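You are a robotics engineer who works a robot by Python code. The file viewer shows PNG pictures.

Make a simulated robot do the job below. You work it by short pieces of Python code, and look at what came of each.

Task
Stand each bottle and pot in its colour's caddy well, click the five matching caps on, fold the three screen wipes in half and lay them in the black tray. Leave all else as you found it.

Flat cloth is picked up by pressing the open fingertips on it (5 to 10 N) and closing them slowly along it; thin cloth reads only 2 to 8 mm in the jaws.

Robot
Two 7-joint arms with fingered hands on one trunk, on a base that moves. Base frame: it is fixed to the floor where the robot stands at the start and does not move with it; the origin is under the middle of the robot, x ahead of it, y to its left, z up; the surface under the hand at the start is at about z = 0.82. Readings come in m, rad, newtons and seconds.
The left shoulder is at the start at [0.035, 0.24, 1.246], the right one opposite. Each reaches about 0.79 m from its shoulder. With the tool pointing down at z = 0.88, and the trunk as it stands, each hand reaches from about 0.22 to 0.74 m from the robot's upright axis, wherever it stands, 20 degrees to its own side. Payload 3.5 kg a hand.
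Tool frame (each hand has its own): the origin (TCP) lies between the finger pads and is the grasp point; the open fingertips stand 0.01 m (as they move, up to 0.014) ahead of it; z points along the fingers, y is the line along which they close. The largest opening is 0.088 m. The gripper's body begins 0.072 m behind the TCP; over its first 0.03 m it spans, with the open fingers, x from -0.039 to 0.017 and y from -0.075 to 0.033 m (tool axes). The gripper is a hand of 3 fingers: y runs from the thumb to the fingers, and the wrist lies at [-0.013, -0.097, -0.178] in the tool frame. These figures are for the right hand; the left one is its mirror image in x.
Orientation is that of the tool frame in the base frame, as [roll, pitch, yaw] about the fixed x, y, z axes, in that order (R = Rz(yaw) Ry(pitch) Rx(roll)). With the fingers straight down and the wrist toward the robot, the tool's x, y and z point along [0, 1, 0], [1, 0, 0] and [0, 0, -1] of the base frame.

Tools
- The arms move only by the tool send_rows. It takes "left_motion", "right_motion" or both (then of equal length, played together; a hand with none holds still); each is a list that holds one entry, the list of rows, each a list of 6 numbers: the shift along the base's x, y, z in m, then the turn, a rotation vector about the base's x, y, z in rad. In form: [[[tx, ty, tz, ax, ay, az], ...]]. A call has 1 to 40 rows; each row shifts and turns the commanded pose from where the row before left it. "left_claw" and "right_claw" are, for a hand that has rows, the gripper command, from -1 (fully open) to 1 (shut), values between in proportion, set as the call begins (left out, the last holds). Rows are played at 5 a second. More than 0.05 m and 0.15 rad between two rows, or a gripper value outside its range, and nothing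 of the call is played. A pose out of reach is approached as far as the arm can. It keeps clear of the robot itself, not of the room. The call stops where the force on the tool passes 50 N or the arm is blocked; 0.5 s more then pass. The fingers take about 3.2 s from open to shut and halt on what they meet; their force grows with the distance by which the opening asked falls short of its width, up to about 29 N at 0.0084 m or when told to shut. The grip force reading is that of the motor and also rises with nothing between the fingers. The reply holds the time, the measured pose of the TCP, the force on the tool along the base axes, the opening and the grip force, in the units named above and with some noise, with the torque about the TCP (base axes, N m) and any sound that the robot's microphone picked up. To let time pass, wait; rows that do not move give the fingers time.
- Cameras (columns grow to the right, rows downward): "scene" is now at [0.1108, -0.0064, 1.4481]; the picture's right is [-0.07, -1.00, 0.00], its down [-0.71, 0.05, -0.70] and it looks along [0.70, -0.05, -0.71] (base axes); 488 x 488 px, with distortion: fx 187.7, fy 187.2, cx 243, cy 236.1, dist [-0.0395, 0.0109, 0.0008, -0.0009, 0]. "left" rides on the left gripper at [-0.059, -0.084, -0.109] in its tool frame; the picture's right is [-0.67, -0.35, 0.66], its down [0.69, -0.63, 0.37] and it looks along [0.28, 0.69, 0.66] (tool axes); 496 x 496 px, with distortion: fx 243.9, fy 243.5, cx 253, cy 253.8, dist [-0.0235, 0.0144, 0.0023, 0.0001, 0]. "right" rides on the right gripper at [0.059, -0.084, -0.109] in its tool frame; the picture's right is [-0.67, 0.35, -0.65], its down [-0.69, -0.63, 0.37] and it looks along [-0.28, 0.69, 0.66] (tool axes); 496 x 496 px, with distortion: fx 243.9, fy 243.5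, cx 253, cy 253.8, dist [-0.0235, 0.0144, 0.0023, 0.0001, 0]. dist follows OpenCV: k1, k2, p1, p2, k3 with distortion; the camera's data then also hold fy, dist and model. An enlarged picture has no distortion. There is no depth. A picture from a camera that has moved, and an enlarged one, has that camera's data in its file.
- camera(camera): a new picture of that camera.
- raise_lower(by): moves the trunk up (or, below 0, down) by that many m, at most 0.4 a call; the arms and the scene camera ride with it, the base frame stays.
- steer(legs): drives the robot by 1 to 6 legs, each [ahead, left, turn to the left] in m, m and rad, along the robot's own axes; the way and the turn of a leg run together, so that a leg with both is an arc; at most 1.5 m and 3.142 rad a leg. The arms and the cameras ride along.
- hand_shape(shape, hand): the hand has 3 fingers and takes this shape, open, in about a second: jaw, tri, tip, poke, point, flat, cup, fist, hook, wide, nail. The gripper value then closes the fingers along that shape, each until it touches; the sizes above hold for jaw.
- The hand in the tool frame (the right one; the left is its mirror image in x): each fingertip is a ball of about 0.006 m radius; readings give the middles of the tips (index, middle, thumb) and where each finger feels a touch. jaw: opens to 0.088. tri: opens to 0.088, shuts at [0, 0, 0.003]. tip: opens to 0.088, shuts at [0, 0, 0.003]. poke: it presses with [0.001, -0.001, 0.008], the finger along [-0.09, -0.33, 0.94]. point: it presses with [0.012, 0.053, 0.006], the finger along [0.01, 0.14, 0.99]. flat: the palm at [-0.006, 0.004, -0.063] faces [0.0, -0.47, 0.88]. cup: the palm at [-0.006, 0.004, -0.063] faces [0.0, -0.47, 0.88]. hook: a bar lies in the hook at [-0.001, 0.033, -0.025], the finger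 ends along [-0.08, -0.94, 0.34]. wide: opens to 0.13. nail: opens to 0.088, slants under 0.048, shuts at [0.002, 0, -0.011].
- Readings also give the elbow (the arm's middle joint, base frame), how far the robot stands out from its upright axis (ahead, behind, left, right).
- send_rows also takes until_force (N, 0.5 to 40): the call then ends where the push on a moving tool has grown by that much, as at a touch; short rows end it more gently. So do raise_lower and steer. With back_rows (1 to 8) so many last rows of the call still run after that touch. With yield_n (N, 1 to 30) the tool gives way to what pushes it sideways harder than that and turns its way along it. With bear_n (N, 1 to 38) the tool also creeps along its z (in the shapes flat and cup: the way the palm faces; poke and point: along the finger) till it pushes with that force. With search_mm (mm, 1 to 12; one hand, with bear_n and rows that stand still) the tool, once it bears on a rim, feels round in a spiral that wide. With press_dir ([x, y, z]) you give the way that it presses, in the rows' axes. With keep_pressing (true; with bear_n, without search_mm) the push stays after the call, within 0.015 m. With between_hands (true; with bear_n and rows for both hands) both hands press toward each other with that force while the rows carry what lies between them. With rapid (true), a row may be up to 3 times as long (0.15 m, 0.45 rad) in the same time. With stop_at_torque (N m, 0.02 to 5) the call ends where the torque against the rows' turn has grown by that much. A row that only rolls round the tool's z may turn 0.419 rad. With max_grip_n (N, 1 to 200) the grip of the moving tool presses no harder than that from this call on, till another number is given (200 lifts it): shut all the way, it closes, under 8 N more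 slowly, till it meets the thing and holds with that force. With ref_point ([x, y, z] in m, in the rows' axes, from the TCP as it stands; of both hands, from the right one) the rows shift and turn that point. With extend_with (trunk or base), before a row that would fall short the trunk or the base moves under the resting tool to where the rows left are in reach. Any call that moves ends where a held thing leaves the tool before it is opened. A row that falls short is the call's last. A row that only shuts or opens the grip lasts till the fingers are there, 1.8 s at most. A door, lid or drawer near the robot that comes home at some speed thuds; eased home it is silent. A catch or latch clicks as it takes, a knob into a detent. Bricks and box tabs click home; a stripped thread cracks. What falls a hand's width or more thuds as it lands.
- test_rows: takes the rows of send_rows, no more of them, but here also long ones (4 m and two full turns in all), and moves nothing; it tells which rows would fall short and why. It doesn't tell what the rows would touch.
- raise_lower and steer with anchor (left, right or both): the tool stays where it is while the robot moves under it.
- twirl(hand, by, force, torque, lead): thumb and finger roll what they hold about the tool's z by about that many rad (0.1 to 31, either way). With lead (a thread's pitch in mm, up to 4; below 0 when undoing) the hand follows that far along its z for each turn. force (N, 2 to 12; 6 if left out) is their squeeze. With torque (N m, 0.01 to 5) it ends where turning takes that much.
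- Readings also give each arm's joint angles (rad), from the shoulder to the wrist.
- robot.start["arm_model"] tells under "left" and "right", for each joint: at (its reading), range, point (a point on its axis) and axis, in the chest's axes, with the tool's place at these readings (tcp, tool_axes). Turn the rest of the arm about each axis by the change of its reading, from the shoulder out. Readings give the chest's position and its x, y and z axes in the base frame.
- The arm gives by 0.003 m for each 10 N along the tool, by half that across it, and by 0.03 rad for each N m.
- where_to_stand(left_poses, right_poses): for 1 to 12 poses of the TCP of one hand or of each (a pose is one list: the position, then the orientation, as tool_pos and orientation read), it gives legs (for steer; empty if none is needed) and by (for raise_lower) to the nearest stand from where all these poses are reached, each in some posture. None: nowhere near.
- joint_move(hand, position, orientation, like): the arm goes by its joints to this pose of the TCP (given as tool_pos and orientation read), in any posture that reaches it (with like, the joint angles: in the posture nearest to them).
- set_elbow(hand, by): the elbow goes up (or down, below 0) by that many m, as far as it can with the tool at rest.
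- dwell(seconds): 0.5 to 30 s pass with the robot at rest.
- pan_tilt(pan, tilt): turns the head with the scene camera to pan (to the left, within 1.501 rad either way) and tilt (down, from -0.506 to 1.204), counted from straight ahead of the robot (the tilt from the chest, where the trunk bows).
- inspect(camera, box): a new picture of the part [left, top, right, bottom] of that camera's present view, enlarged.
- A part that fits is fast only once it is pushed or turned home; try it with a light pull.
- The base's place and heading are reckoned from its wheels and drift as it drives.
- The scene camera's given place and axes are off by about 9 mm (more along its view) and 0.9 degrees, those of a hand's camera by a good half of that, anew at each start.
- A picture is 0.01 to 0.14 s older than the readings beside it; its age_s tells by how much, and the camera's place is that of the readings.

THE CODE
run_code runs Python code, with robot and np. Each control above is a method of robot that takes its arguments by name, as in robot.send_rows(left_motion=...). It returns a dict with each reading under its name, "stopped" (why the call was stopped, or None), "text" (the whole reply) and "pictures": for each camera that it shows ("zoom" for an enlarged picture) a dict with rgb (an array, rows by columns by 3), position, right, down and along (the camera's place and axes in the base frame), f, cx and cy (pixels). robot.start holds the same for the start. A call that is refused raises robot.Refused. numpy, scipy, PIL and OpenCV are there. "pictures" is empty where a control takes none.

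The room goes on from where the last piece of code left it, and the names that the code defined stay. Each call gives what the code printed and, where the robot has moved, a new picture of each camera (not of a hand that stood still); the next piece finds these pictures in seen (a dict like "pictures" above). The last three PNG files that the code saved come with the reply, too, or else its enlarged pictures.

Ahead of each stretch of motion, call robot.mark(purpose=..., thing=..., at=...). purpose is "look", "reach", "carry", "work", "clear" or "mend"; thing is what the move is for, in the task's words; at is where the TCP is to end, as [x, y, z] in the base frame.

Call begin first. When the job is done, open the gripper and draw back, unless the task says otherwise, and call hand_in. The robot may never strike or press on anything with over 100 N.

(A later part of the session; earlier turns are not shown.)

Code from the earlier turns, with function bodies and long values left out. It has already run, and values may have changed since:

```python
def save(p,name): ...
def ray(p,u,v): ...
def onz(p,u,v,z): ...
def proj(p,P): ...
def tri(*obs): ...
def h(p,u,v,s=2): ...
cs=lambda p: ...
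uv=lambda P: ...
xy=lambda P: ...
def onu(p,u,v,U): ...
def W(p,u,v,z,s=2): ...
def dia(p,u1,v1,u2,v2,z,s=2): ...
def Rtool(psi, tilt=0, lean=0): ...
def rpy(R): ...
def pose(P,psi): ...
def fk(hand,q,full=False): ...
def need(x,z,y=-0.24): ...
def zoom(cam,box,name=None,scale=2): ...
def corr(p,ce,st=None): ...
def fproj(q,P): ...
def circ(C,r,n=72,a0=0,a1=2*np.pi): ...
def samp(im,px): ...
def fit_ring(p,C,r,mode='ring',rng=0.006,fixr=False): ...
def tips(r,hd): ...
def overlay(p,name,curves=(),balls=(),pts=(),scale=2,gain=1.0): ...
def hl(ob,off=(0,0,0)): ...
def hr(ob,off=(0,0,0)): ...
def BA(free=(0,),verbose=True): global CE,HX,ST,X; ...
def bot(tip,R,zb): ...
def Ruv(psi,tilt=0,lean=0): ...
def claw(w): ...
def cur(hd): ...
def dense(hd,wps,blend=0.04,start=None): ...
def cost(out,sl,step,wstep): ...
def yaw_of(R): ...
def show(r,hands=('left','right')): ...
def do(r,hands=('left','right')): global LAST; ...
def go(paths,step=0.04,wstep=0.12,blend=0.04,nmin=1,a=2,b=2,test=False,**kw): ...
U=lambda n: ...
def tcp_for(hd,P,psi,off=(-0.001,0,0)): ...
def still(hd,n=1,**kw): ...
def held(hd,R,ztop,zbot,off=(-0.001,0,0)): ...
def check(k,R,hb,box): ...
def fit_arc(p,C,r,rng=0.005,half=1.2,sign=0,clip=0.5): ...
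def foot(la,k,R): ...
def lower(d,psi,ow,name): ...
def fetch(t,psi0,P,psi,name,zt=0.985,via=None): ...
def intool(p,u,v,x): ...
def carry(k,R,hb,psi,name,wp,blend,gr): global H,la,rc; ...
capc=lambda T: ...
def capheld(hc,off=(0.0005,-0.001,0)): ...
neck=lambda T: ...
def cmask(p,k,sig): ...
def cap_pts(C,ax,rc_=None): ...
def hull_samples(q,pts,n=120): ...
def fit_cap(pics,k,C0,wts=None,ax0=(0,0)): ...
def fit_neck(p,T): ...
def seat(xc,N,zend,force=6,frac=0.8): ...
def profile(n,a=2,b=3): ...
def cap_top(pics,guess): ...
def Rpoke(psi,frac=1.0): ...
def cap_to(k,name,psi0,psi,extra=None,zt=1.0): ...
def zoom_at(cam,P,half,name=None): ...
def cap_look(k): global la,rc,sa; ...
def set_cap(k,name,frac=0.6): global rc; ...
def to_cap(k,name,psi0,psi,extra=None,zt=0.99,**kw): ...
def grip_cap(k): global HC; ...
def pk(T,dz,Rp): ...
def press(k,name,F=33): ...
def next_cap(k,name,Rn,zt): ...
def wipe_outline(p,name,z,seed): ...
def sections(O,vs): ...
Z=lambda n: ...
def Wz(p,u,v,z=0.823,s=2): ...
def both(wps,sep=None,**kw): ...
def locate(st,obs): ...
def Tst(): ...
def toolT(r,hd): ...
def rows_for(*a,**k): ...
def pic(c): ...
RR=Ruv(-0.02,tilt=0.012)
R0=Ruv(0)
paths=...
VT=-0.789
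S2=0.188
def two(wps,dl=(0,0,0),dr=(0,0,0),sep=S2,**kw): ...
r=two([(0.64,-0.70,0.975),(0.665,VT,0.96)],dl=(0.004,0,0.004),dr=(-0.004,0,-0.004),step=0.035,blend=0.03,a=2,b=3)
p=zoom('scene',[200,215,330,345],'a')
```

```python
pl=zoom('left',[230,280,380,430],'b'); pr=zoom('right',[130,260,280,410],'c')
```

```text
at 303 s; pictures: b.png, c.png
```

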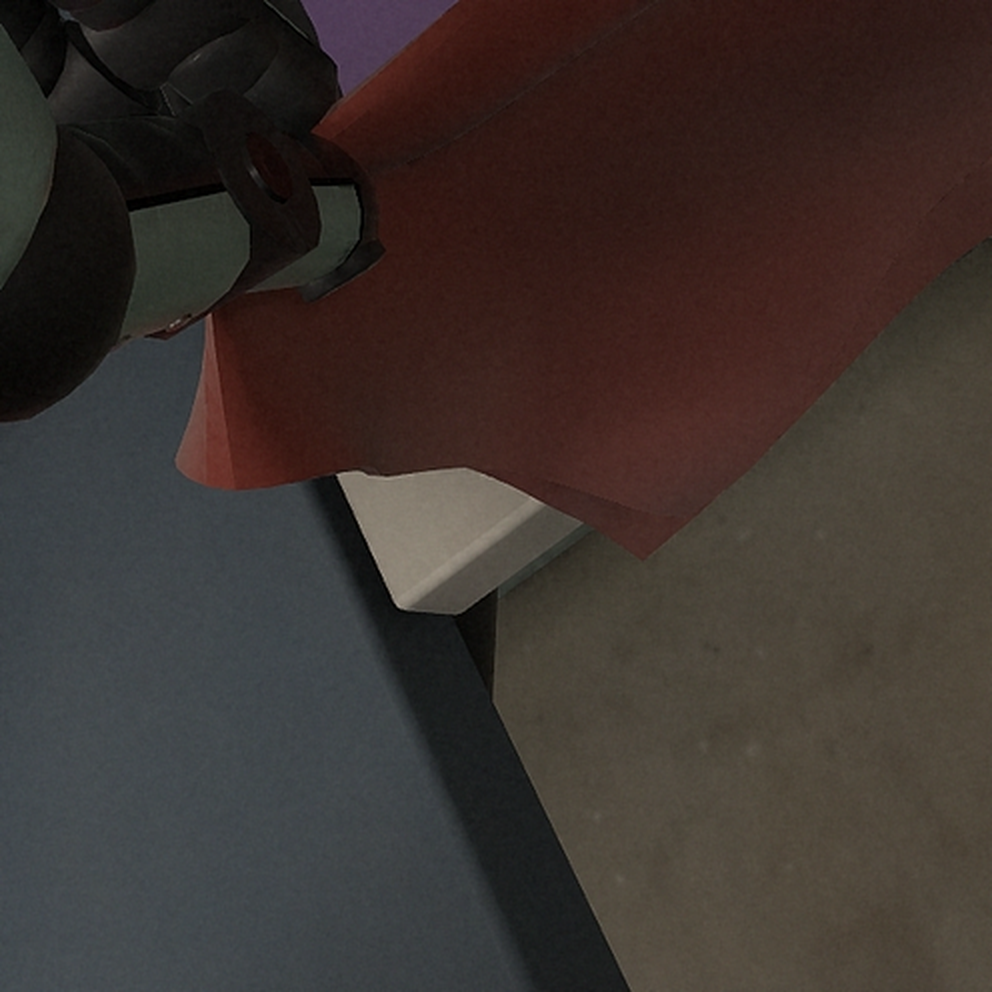

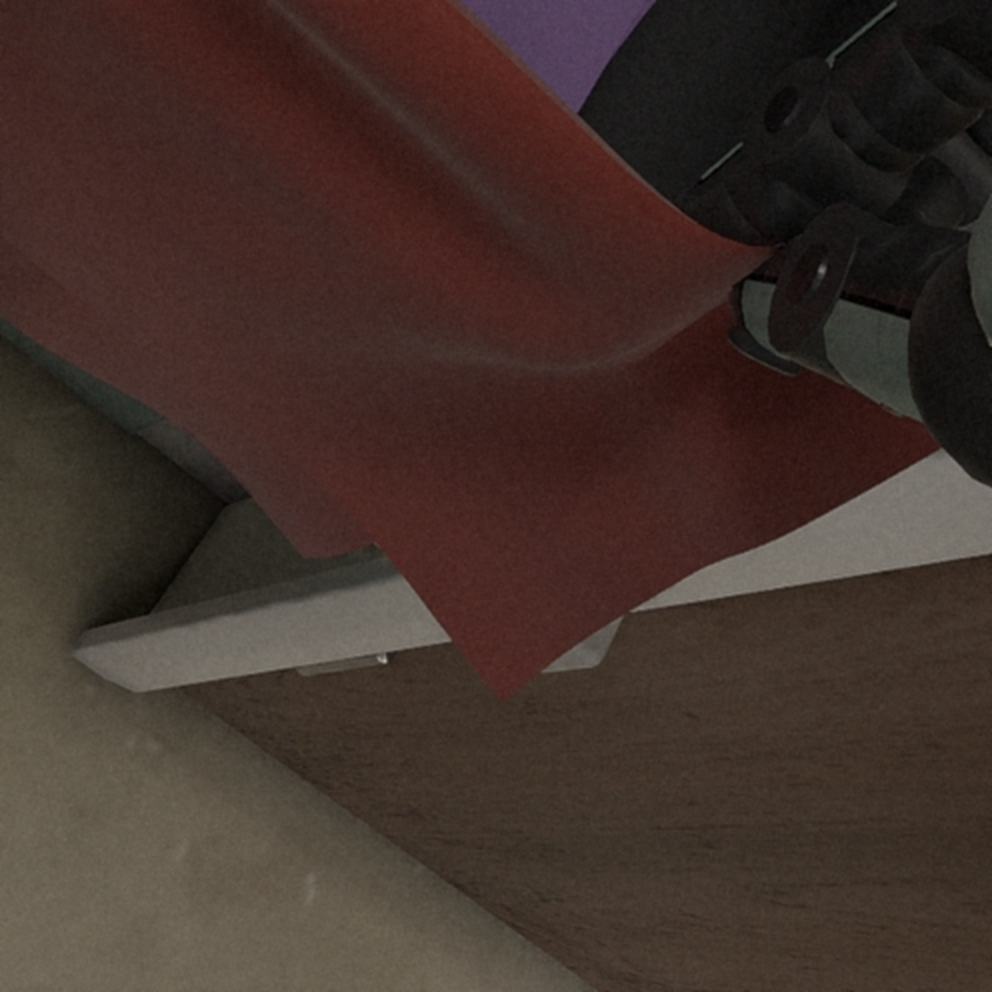

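```python
def T(*o):
    P,e=tri(*[(cs(a),b,c) for a,b,c in o]); return np.round(uv(P),4),e
print('far L',T(h(p,222,633),h(pl,645,558)))
print('near L',T(h(p,253,614),h(pl,675,517)))
print('near R',T(h(p,814,588),h(pr,505,699)))
print('far R',T(h(p,745,608),h(pr,303,557)))
```

```text
far L (array([ 0.6564, -0.6588,  0.8327]), [0.0, 0.0])
near L (array([ 0.6519, -0.674 ,  0.8562]), [0.0008, 0.0008])
near R (array([ 0.6378, -0.918 ,  0.8766]), [0.0, 0.0])
far R (array([ 0.6504, -0.8988,  0.8368]), [0.001, 0.001])
at 303 s; pictures: none, as the robot has not moved
```

```python
def lr(L,R,**kw):
    return go({'left':[((u,VT+S2/2,z),Ruv(0)) for u,z in L],'right':[((u,VT-S2/2,z),Ruv(0)) for u,z in R]},**kw)
r=lr([(0.71,0.978),(0.744,0.972),(0.752,0.950),(0.750,0.937)],[(0.708,0.967),(0.742,0.961),(0.754,0.932),(0.753,0.911)],step=0.015,blend=0.012,a=2,b=2)
p=zoom('scene',[205,225,325,345],'a'); pl=zoom('left',[200,230,420,450],'b'); pr=zoom('right',[90,220,310,440],'c')
```

```text
t 305.6 stopped None
left uv [ 0.7497 -0.6947  0.9372] yaw 0.001 zax [-0.002 -0.    -1.   ] F [-1.8 -2.9  0.2] open 0.0 grip 29.1 elbow [ 0.551 -0.405  1.108] q [1.089, 0.34, -1.107, 1.564, 1.004, -1.784, 1.866]
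right uv [ 0.7524 -0.8824  0.9102] yaw -0.001 zax [-0.     0.002 -1.   ] F [0.1 2.2 1. ] open 0.0 grip 29.0 elbow [ 0.467 -1.108  1.108] q [0.742, 0.911, -0.895, 1.854, 0.944, -1.428, 1.484]
  > left joints allow a turn about the tool's z of: [2.269, -1.047]
  > right joints allow a turn about the tool's z of: [1.222, -4.887]
at 306 s; pictures: scene, right, left, a.png, b.png, c.png
```

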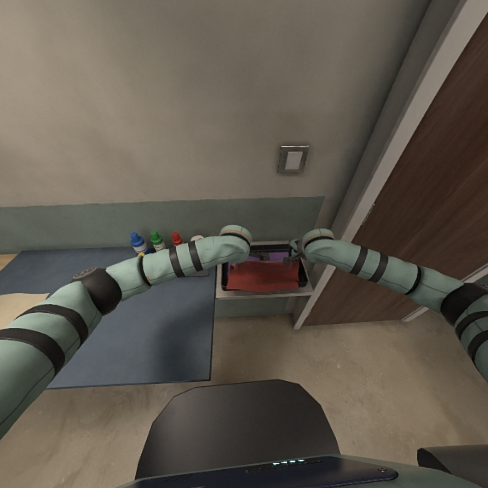

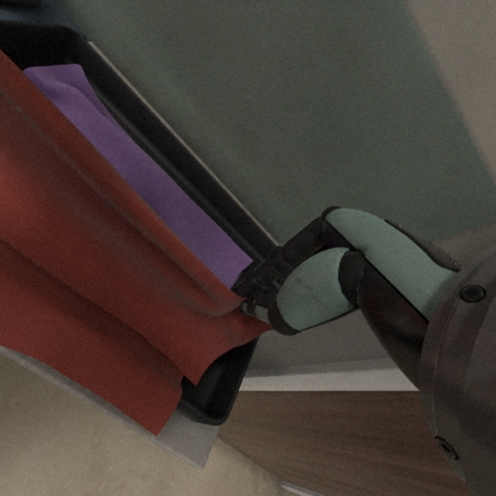

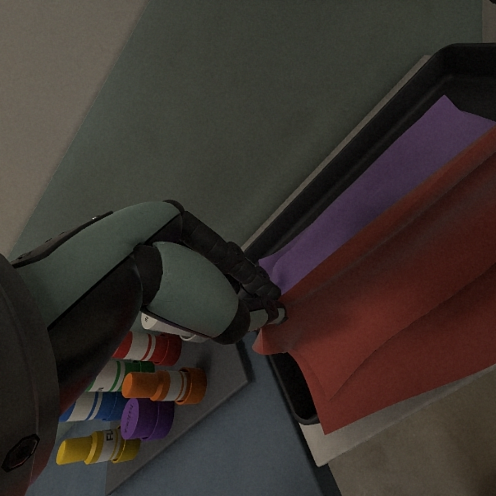

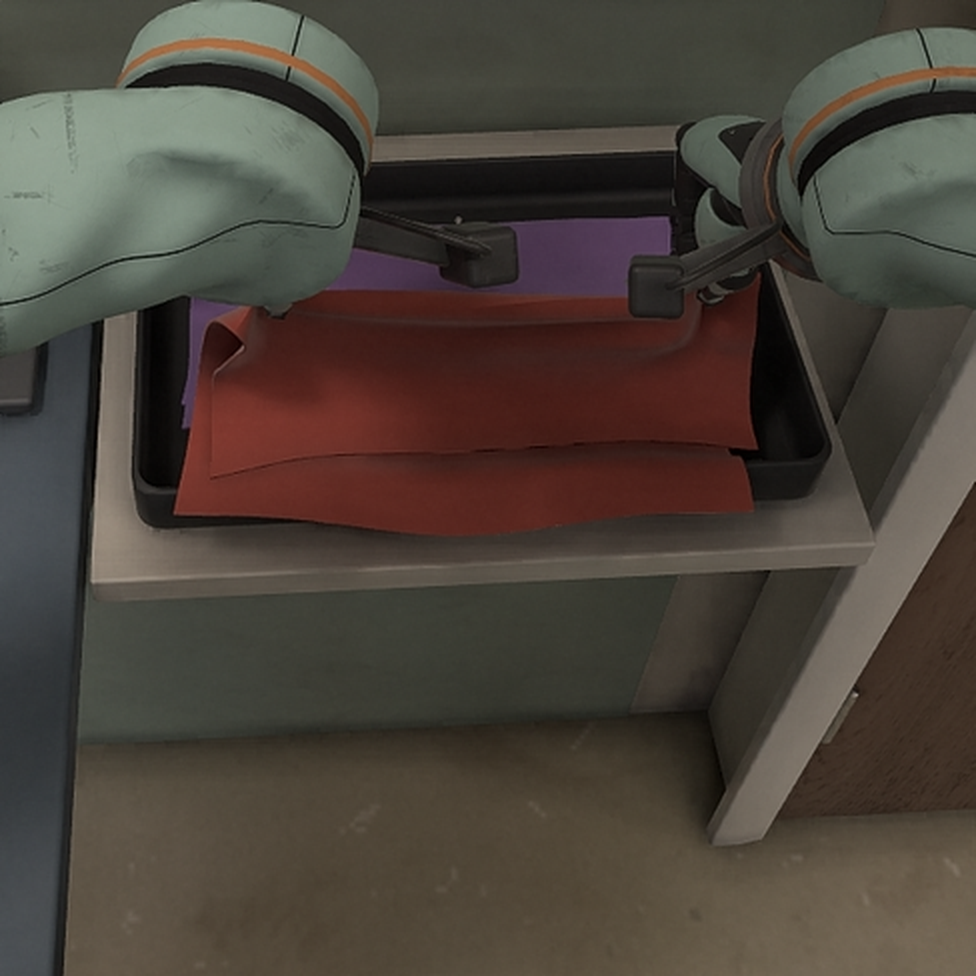

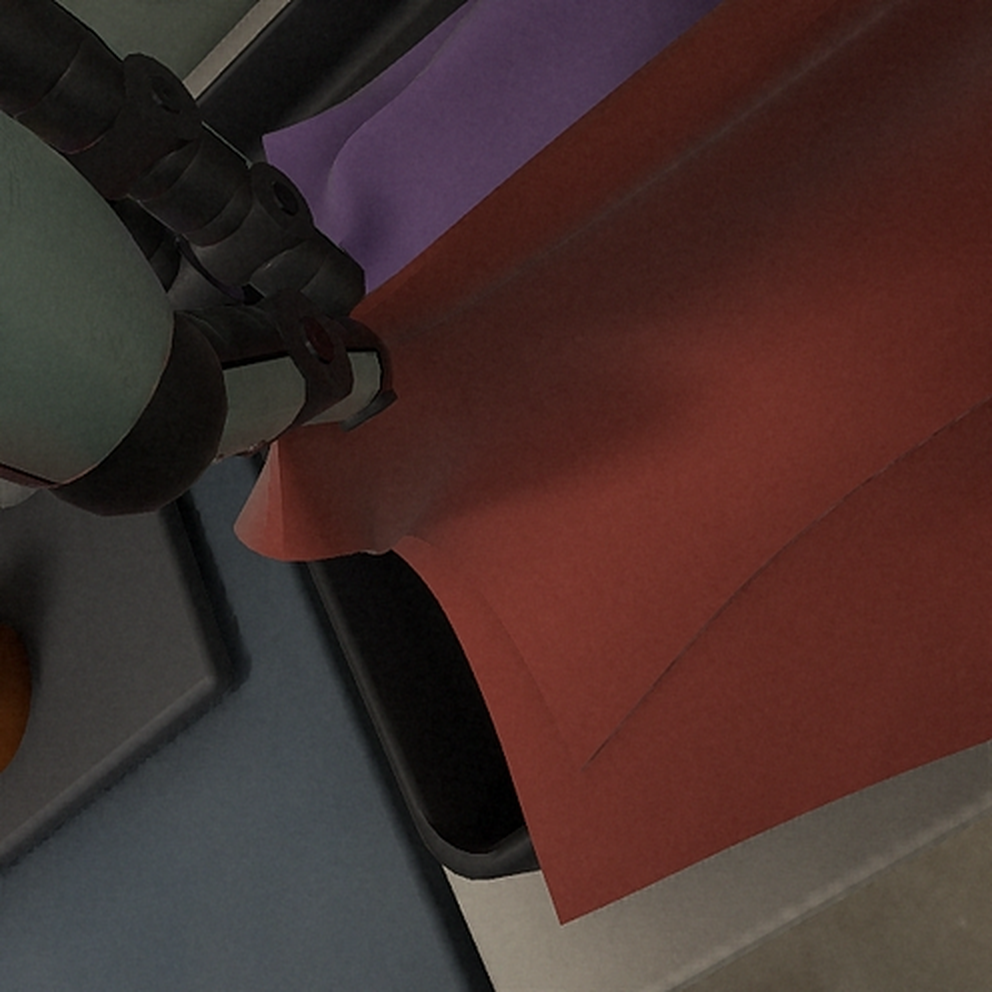

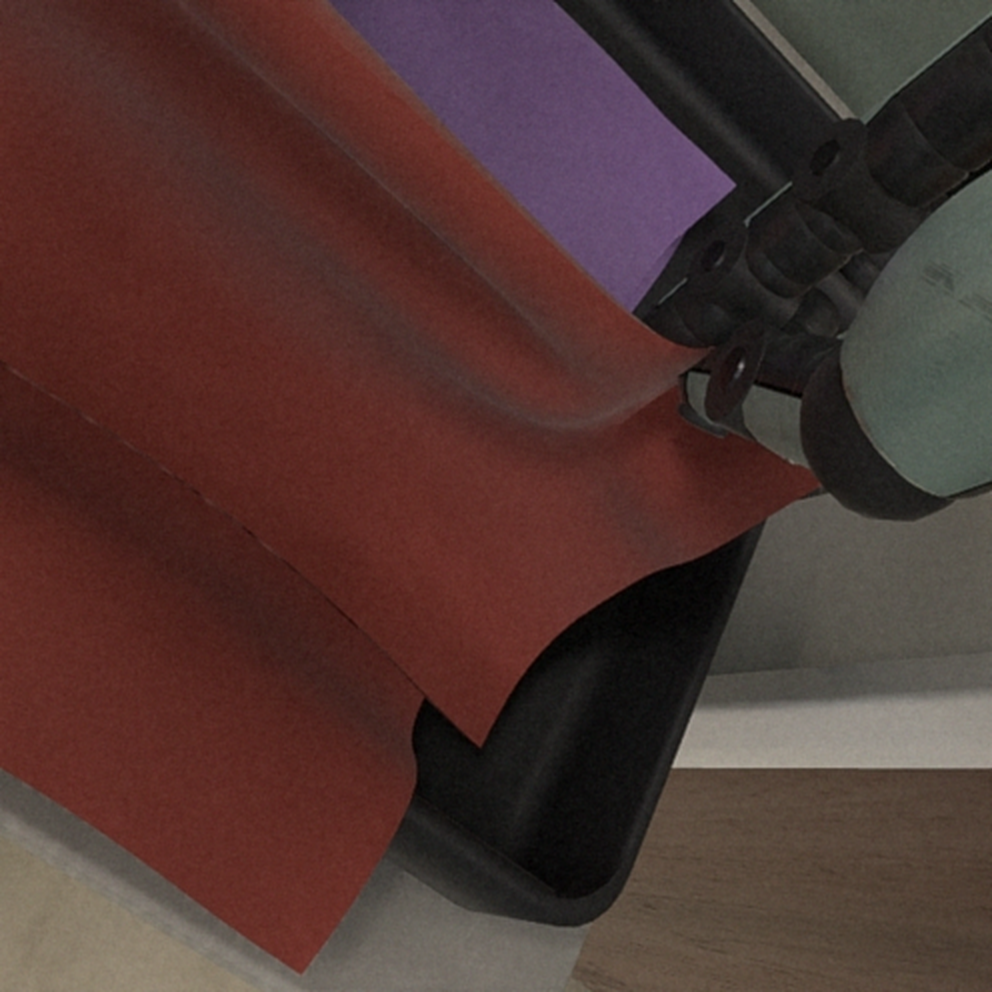

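```python
robot.mark(purpose='carry',thing='red wipe',at=list(xy((0.742,VT+S2/2,0.95))))
r=lr([(0.746,0.97),(0.738,1.002)],[(0.748,0.955),(0.738,0.991)],step=0.02,blend=0.012,a=1,b=2)
p=zoom('scene',[205,225,325,345],'a')
r=lr([(0.738,0.962),(0.743,0.950)],[(0.738,0.951),(0.744,0.938)],step=0.014,blend=0.006,a=2,b=2)
p=zoom('scene',[205,225,325,345],'b'); pr=zoom('right',[90,220,310,440],'c')
```

```text
t 307.3 stopped None
left uv [ 0.7384 -0.6952  1.0018] yaw 0.001 zax [-0. -0. -1.] F [-0.8 -1.5  0.1] open 0.0 grip 29.2 elbow [ 0.563 -0.402  1.134] q [1.171, 0.375, -1.031, 1.689, 1.201, -2.002, 1.97]
right uv [ 0.7386 -0.8831  0.9914] yaw -0.001 zax [-0.     0.002 -1.   ] F [-0.8  1.1  0.6] open 0.0 grip 29.1 elbow [ 0.475 -1.124  1.148] q [0.84, 1.019, -0.82, 2.026, 1.189, -1.634, 1.581]
  > left joints allow a turn about the tool's z of: [2.618, -0.698]
  > right joints allow a turn about the tool's z of: [0.873, -2.793]
t 309.3 stopped None
left uv [ 0.7429 -0.6951  0.9502] yaw 0.001 zax [-0.002  0.002 -1.   ] F [-0.  -1.9  0.8] open 0.0 grip 29.1 elbow [ 0.553 -0.404  1.111] q [1.101, 0.351, -1.093, 1.613, 1.047, -1.85, 1.902]
right uv [ 0.7435 -0.8835  0.9378] yaw 0.003 zax [ 0.004 -0.004 -1.   ] F [0.1 1.7 0.6] open 0.0 grip 29.0 elbow [ 0.467 -1.116  1.119] q [0.759, 0.955, -0.864, 1.941, 1.019, -1.515, 1.522]
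  > left joints allow a turn about the tool's z of: [2.443, -1.047]
  > right joints allow a turn about the tool's z of: [1.047, -5.061]
at 310 s; pictures: scene, right, left, a.png, b.png, c.png
```

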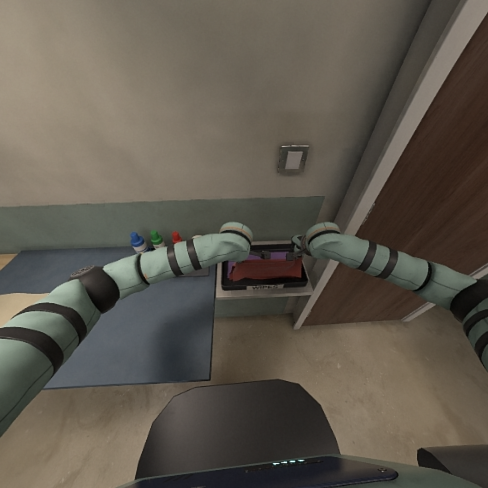

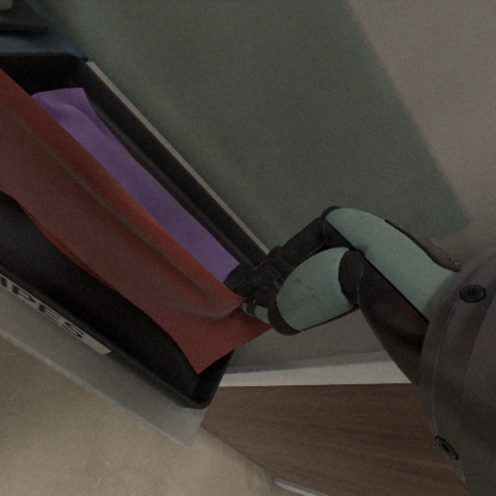

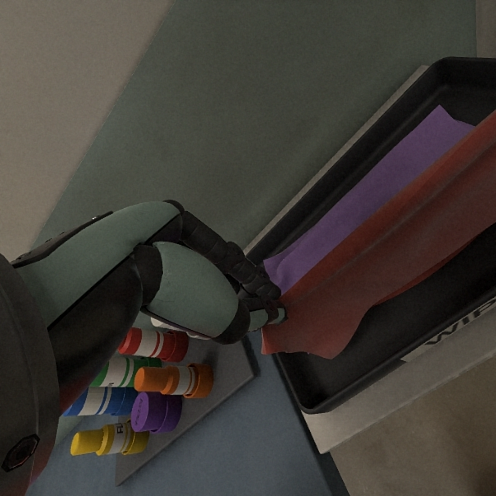

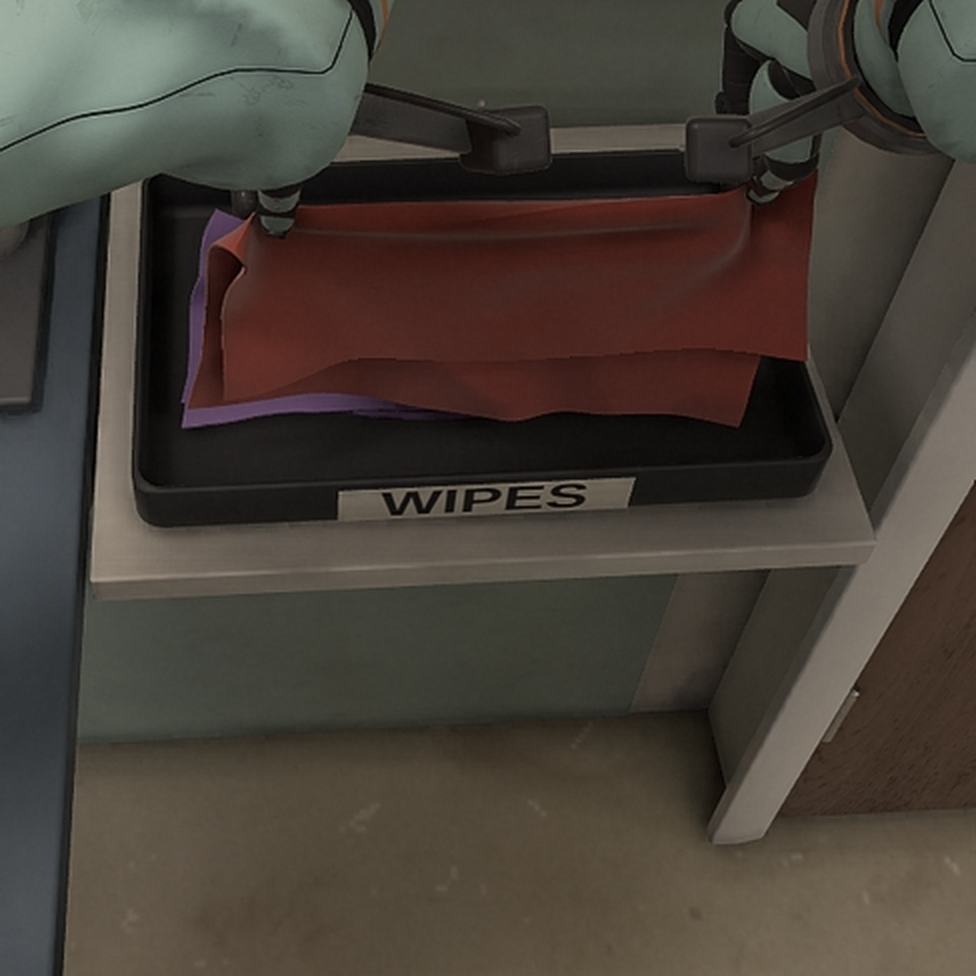

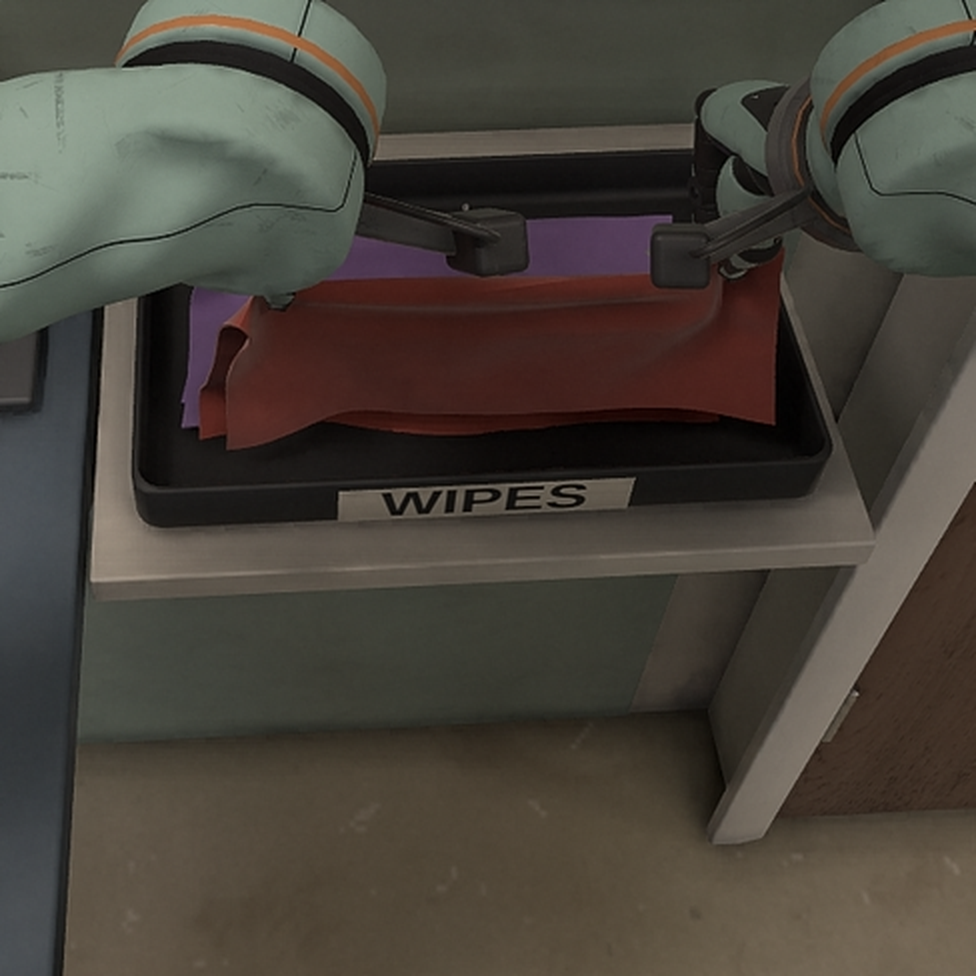

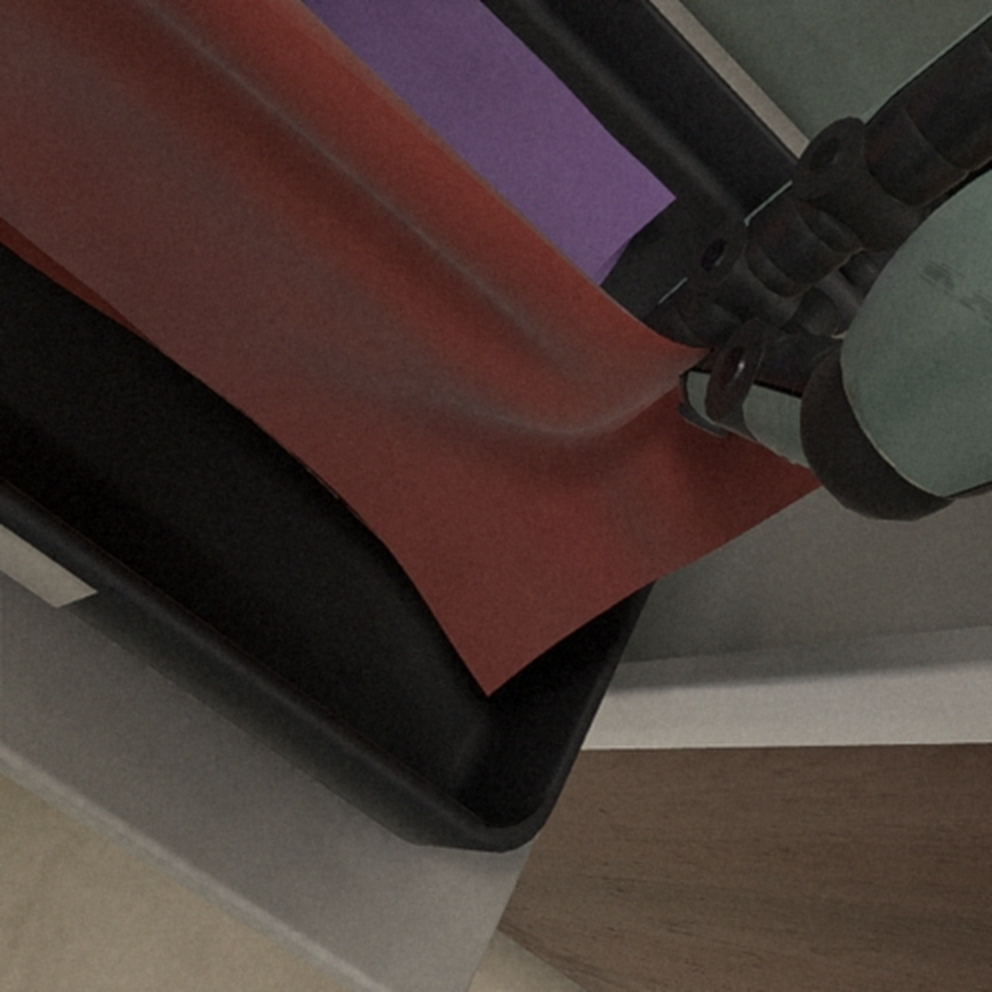

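```python
robot.mark(purpose='carry',thing='red wipe',at=list(xy((0.828,VT+S2/2,0.858))))
r=lr([(0.752,0.934),(0.775,0.908)],[(0.753,0.908),(0.770,0.889)],step=0.012,blend=0.008,a=2,b=2)
p=zoom('scene',[205,225,325,345],'a'); pl=zoom('left',[200,230,420,450],'b'); pr=zoom('right',[90,220,310,440],'c')
```

```text
t 311.4 stopped None
left uv [ 0.775  -0.6953  0.9076] yaw -0.008 zax [ 0.006  0.002 -1.   ] F [-1.1 -1.8  0. ] open 0.0 grip 29.8 elbow [ 0.55  -0.416  1.103] q [1.091, 0.304, -1.136, 1.403, 0.913, -1.607, 1.754]
right uv [ 0.7701 -0.8829  0.889 ] yaw 0.003 zax [ 0.    -0.002 -1.   ] F [0.4 1.6 0.4] open 0.0 grip 29.1 elbow [ 0.473 -1.096  1.097] q [0.744, 0.857, -0.902, 1.738, 0.899, -1.354, 1.412]
  > left joints allow a turn about the tool's z of: [1.92, -1.222]
  > right joints allow a turn about the tool's z of: [1.92, -2.443]
at 311 s; pictures: scene, right, left, a.png, b.png, c.png
```

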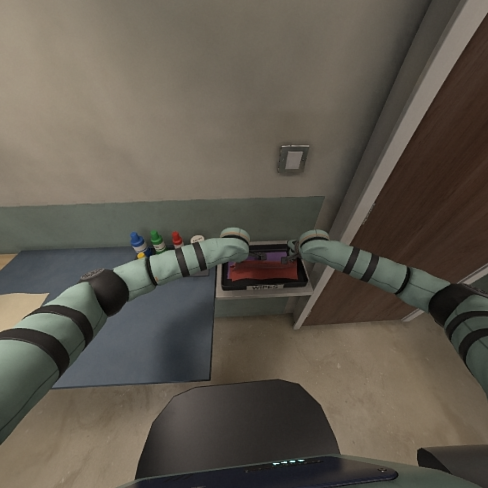

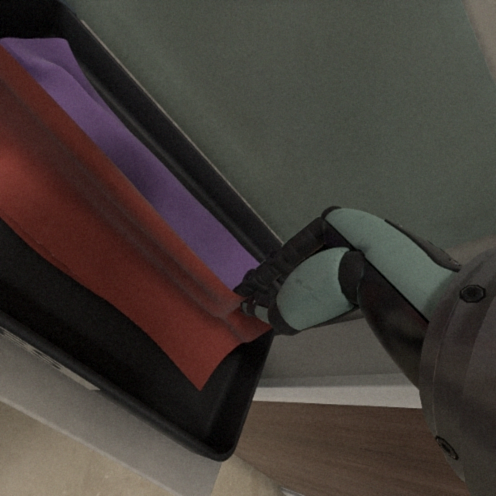

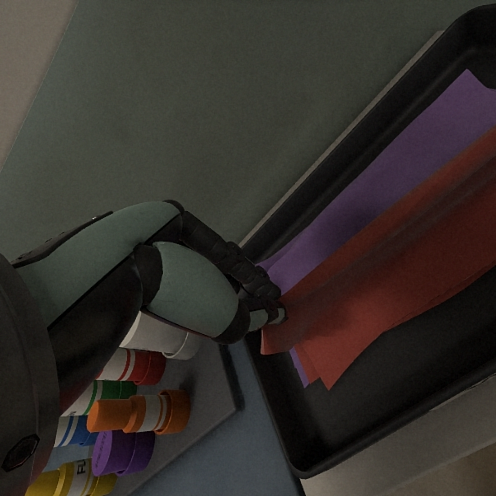

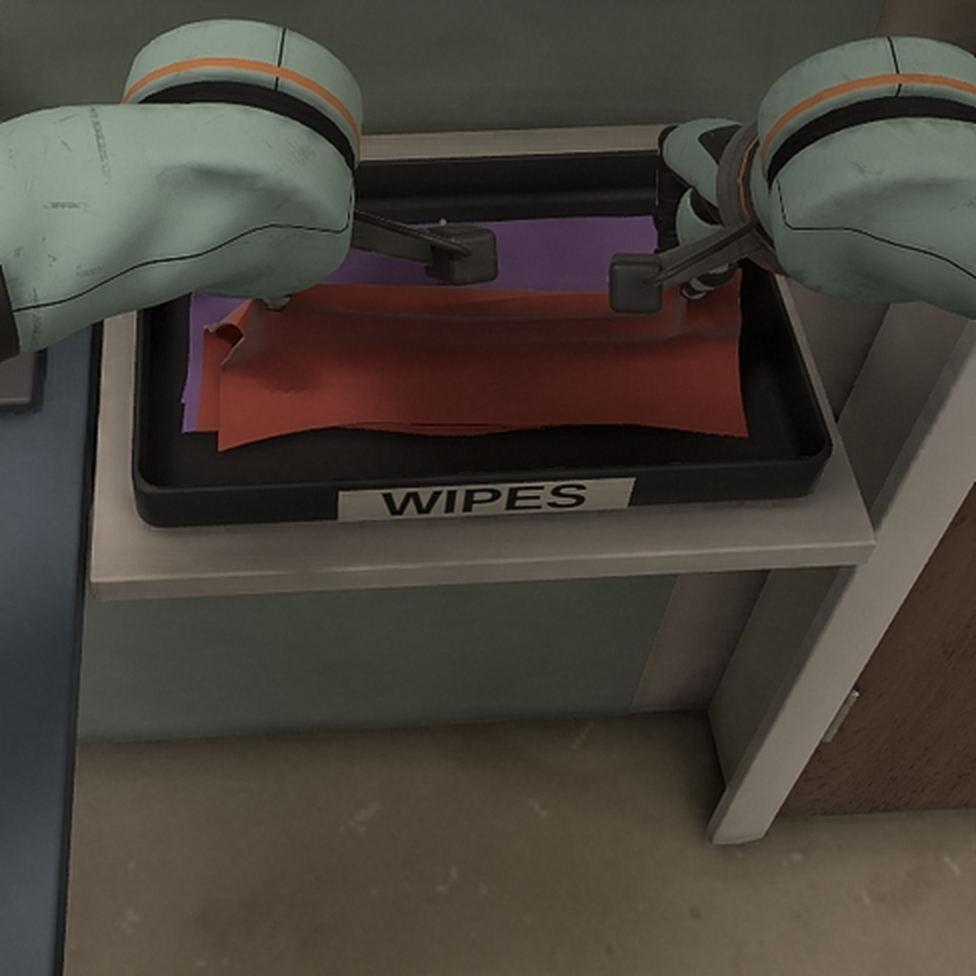

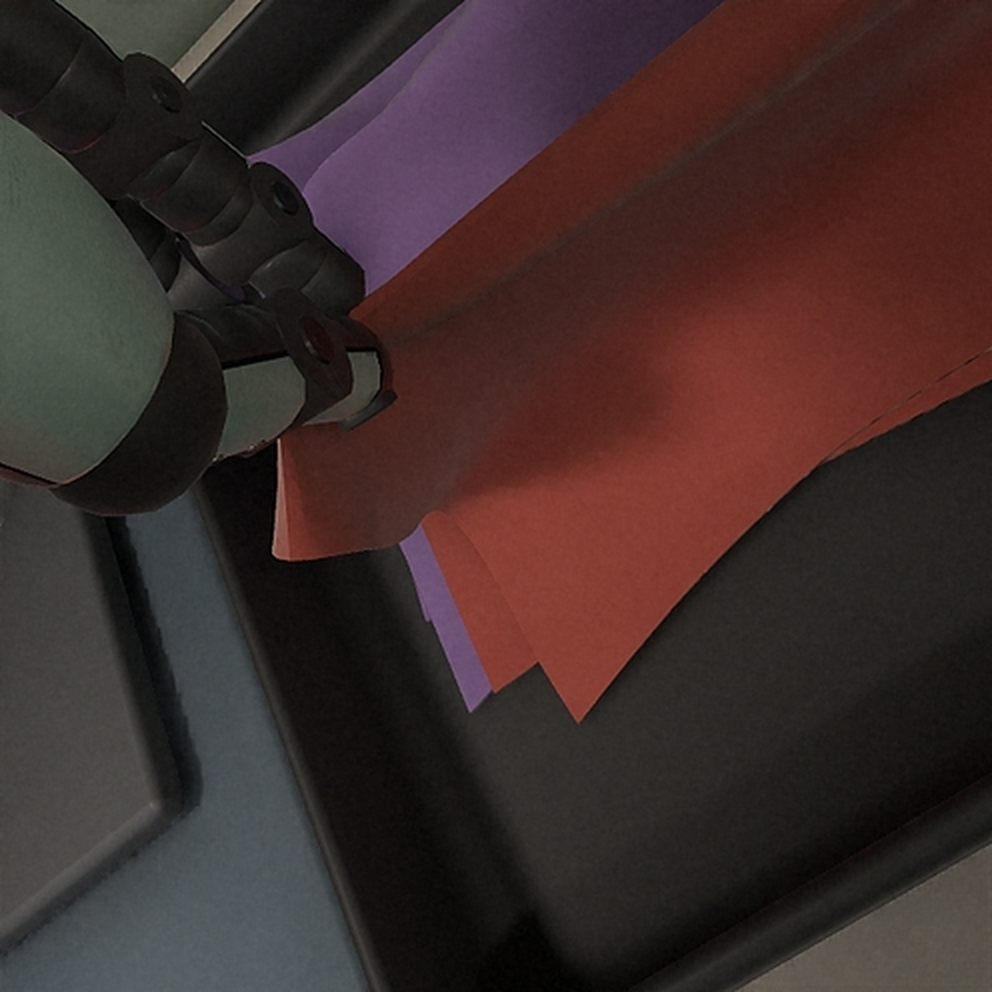

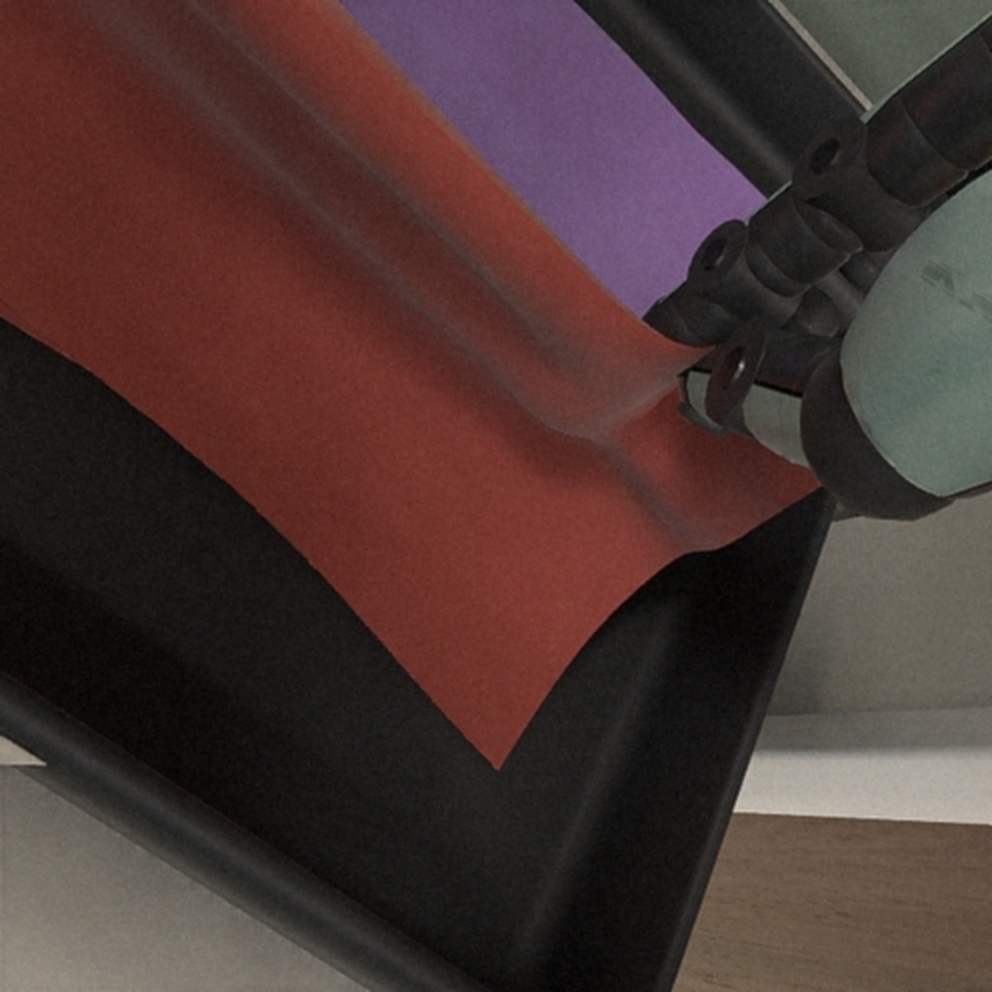

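```python
r=lr([(0.812,0.878),(0.838,0.856)],[(0.797,0.870),(0.816,0.854)],step=0.014,blend=0.008,a=1,b=2)
p=zoom('scene',[205,225,325,345],'a'); pl=zoom('left',[200,230,460,490],'b'); pr=zoom('right',[60,200,330,470],'c')
```

```text
t 313.6 stopped None
left uv [ 0.8377 -0.6947  0.8564] yaw 0.003 zax [-0.004 -0.004 -1.   ] F [-0.6 -3.5  0.5] open 0.0 grip 28.9 elbow [ 0.55  -0.469  1.108] q [1.15, 0.141, -1.162, 0.887, 0.826, -1.208, 1.485]
right uv [ 0.8163 -0.8828  0.8548] yaw -0.006 zax [-0.002  0.    -1.   ] F [1.  2.5 0.3] open 0.0 grip 29.1 elbow [ 0.494 -1.063  1.087] q [0.799, 0.733, -0.929, 1.445, 0.848, -1.182, 1.265]
  > left joints allow a turn about the tool's z of: [1.047, -0.524]
  > right joints allow a turn about the tool's z of: [1.745, -1.571]
at 314 s; pictures: scene, right, left, a.png, b.png, c.png
```

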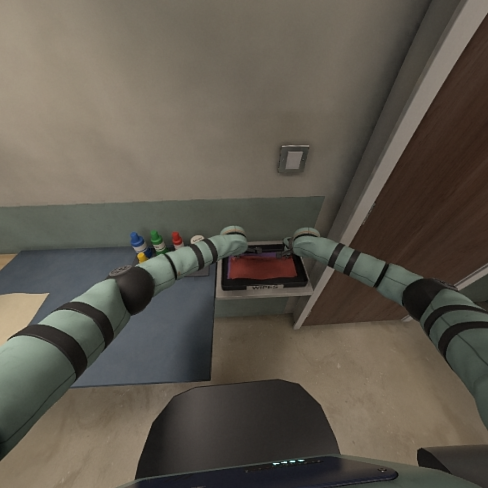

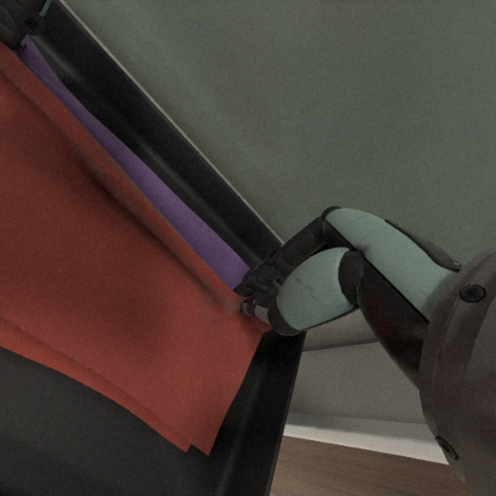

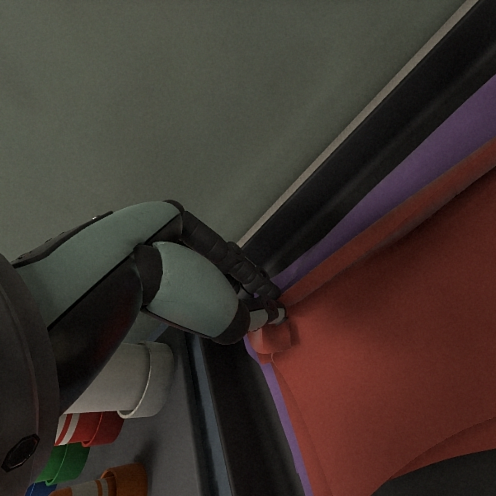

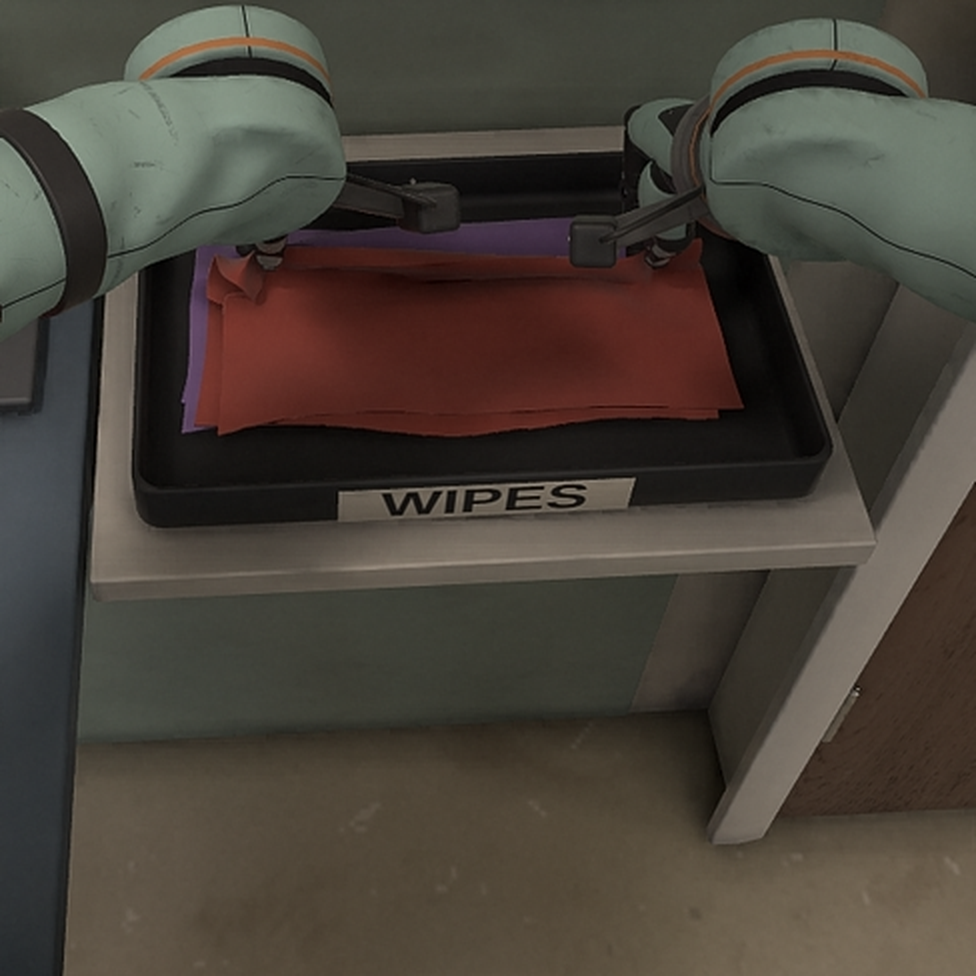

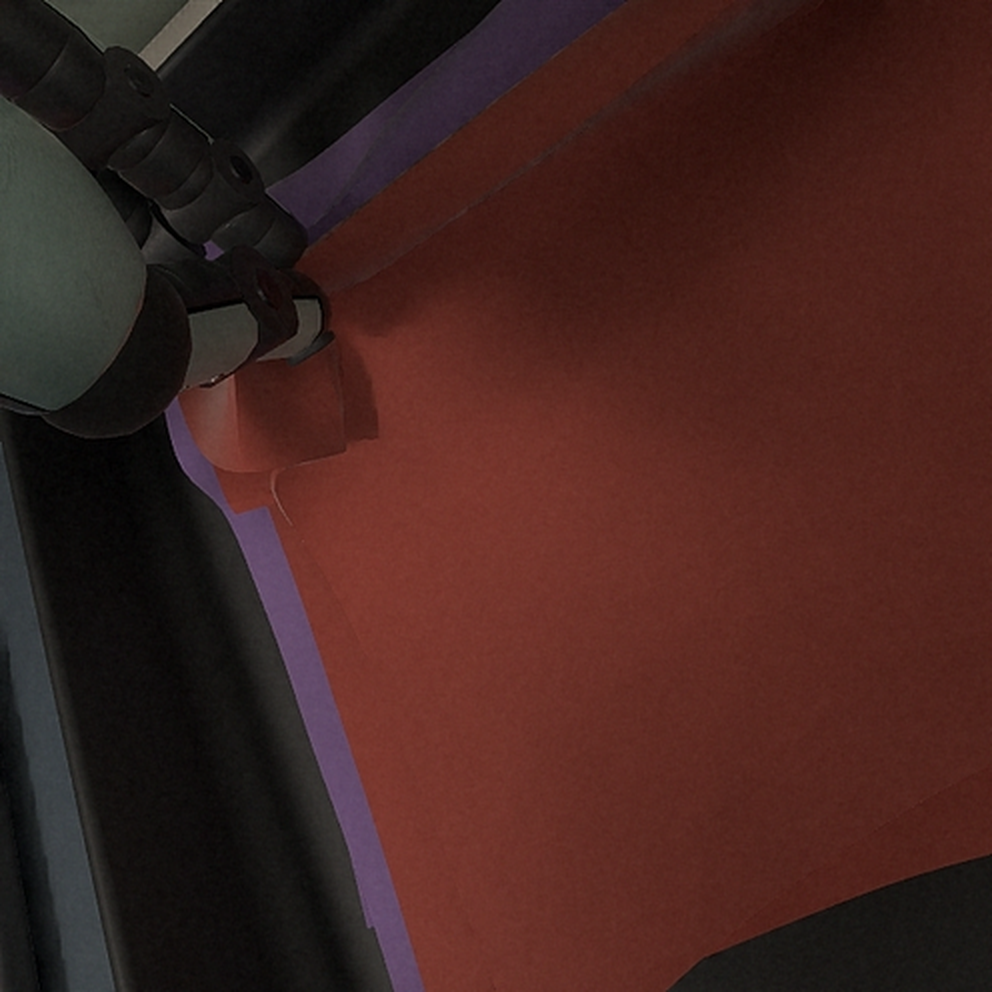

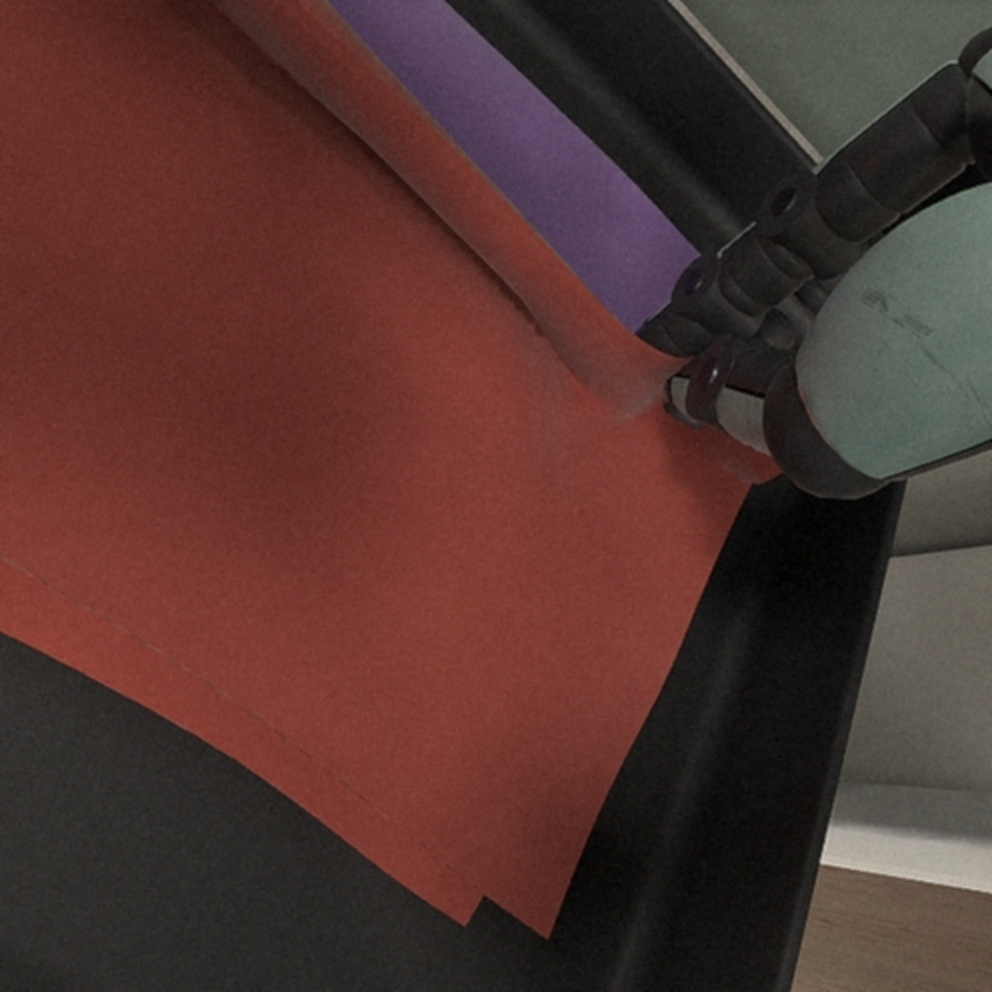

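```python
robot.mark(purpose='clear',thing='red wipe',at=list(xy((0.84,VT+S2/2,0.857))))
r=lr([(0.840,0.857)],[(0.822,0.855)],nmin=5,left_claw=claw(0.022),right_claw=claw(0.022))
p=zoom('scene',[205,225,325,345],'a'); pl=zoom('left',[200,200,440,440],'b'); pr=zoom('right',[80,180,330,430],'c')
```

```text
t 315.5 stopped None
left uv [ 0.8399 -0.6945  0.8566] yaw 0.003 zax [-0.004 -0.002 -1.   ] F [-0.7 -1.2  0. ] open 0.023 grip 0.1 elbow [ 0.551 -0.471  1.109] q [1.154, 0.138, -1.162, 0.871, 0.827, -1.199, 1.475]
right uv [ 0.8221 -0.8834  0.8542] yaw 0.003 zax [-0.002 -0.    -1.   ] F [ 1.1 -0.1 -0.4] open 0.023 grip 0.1 elbow [ 0.496 -1.06   1.088] q [0.812, 0.726, -0.93, 1.412, 0.859, -1.159, 1.234]
  > left joints allow a turn about the tool's z of: [0.698, -0.524]
  > right joints allow a turn about the tool's z of: [1.571, -1.571]
at 316 s; pictures: scene, right, left, a.png, b.png, c.png
```

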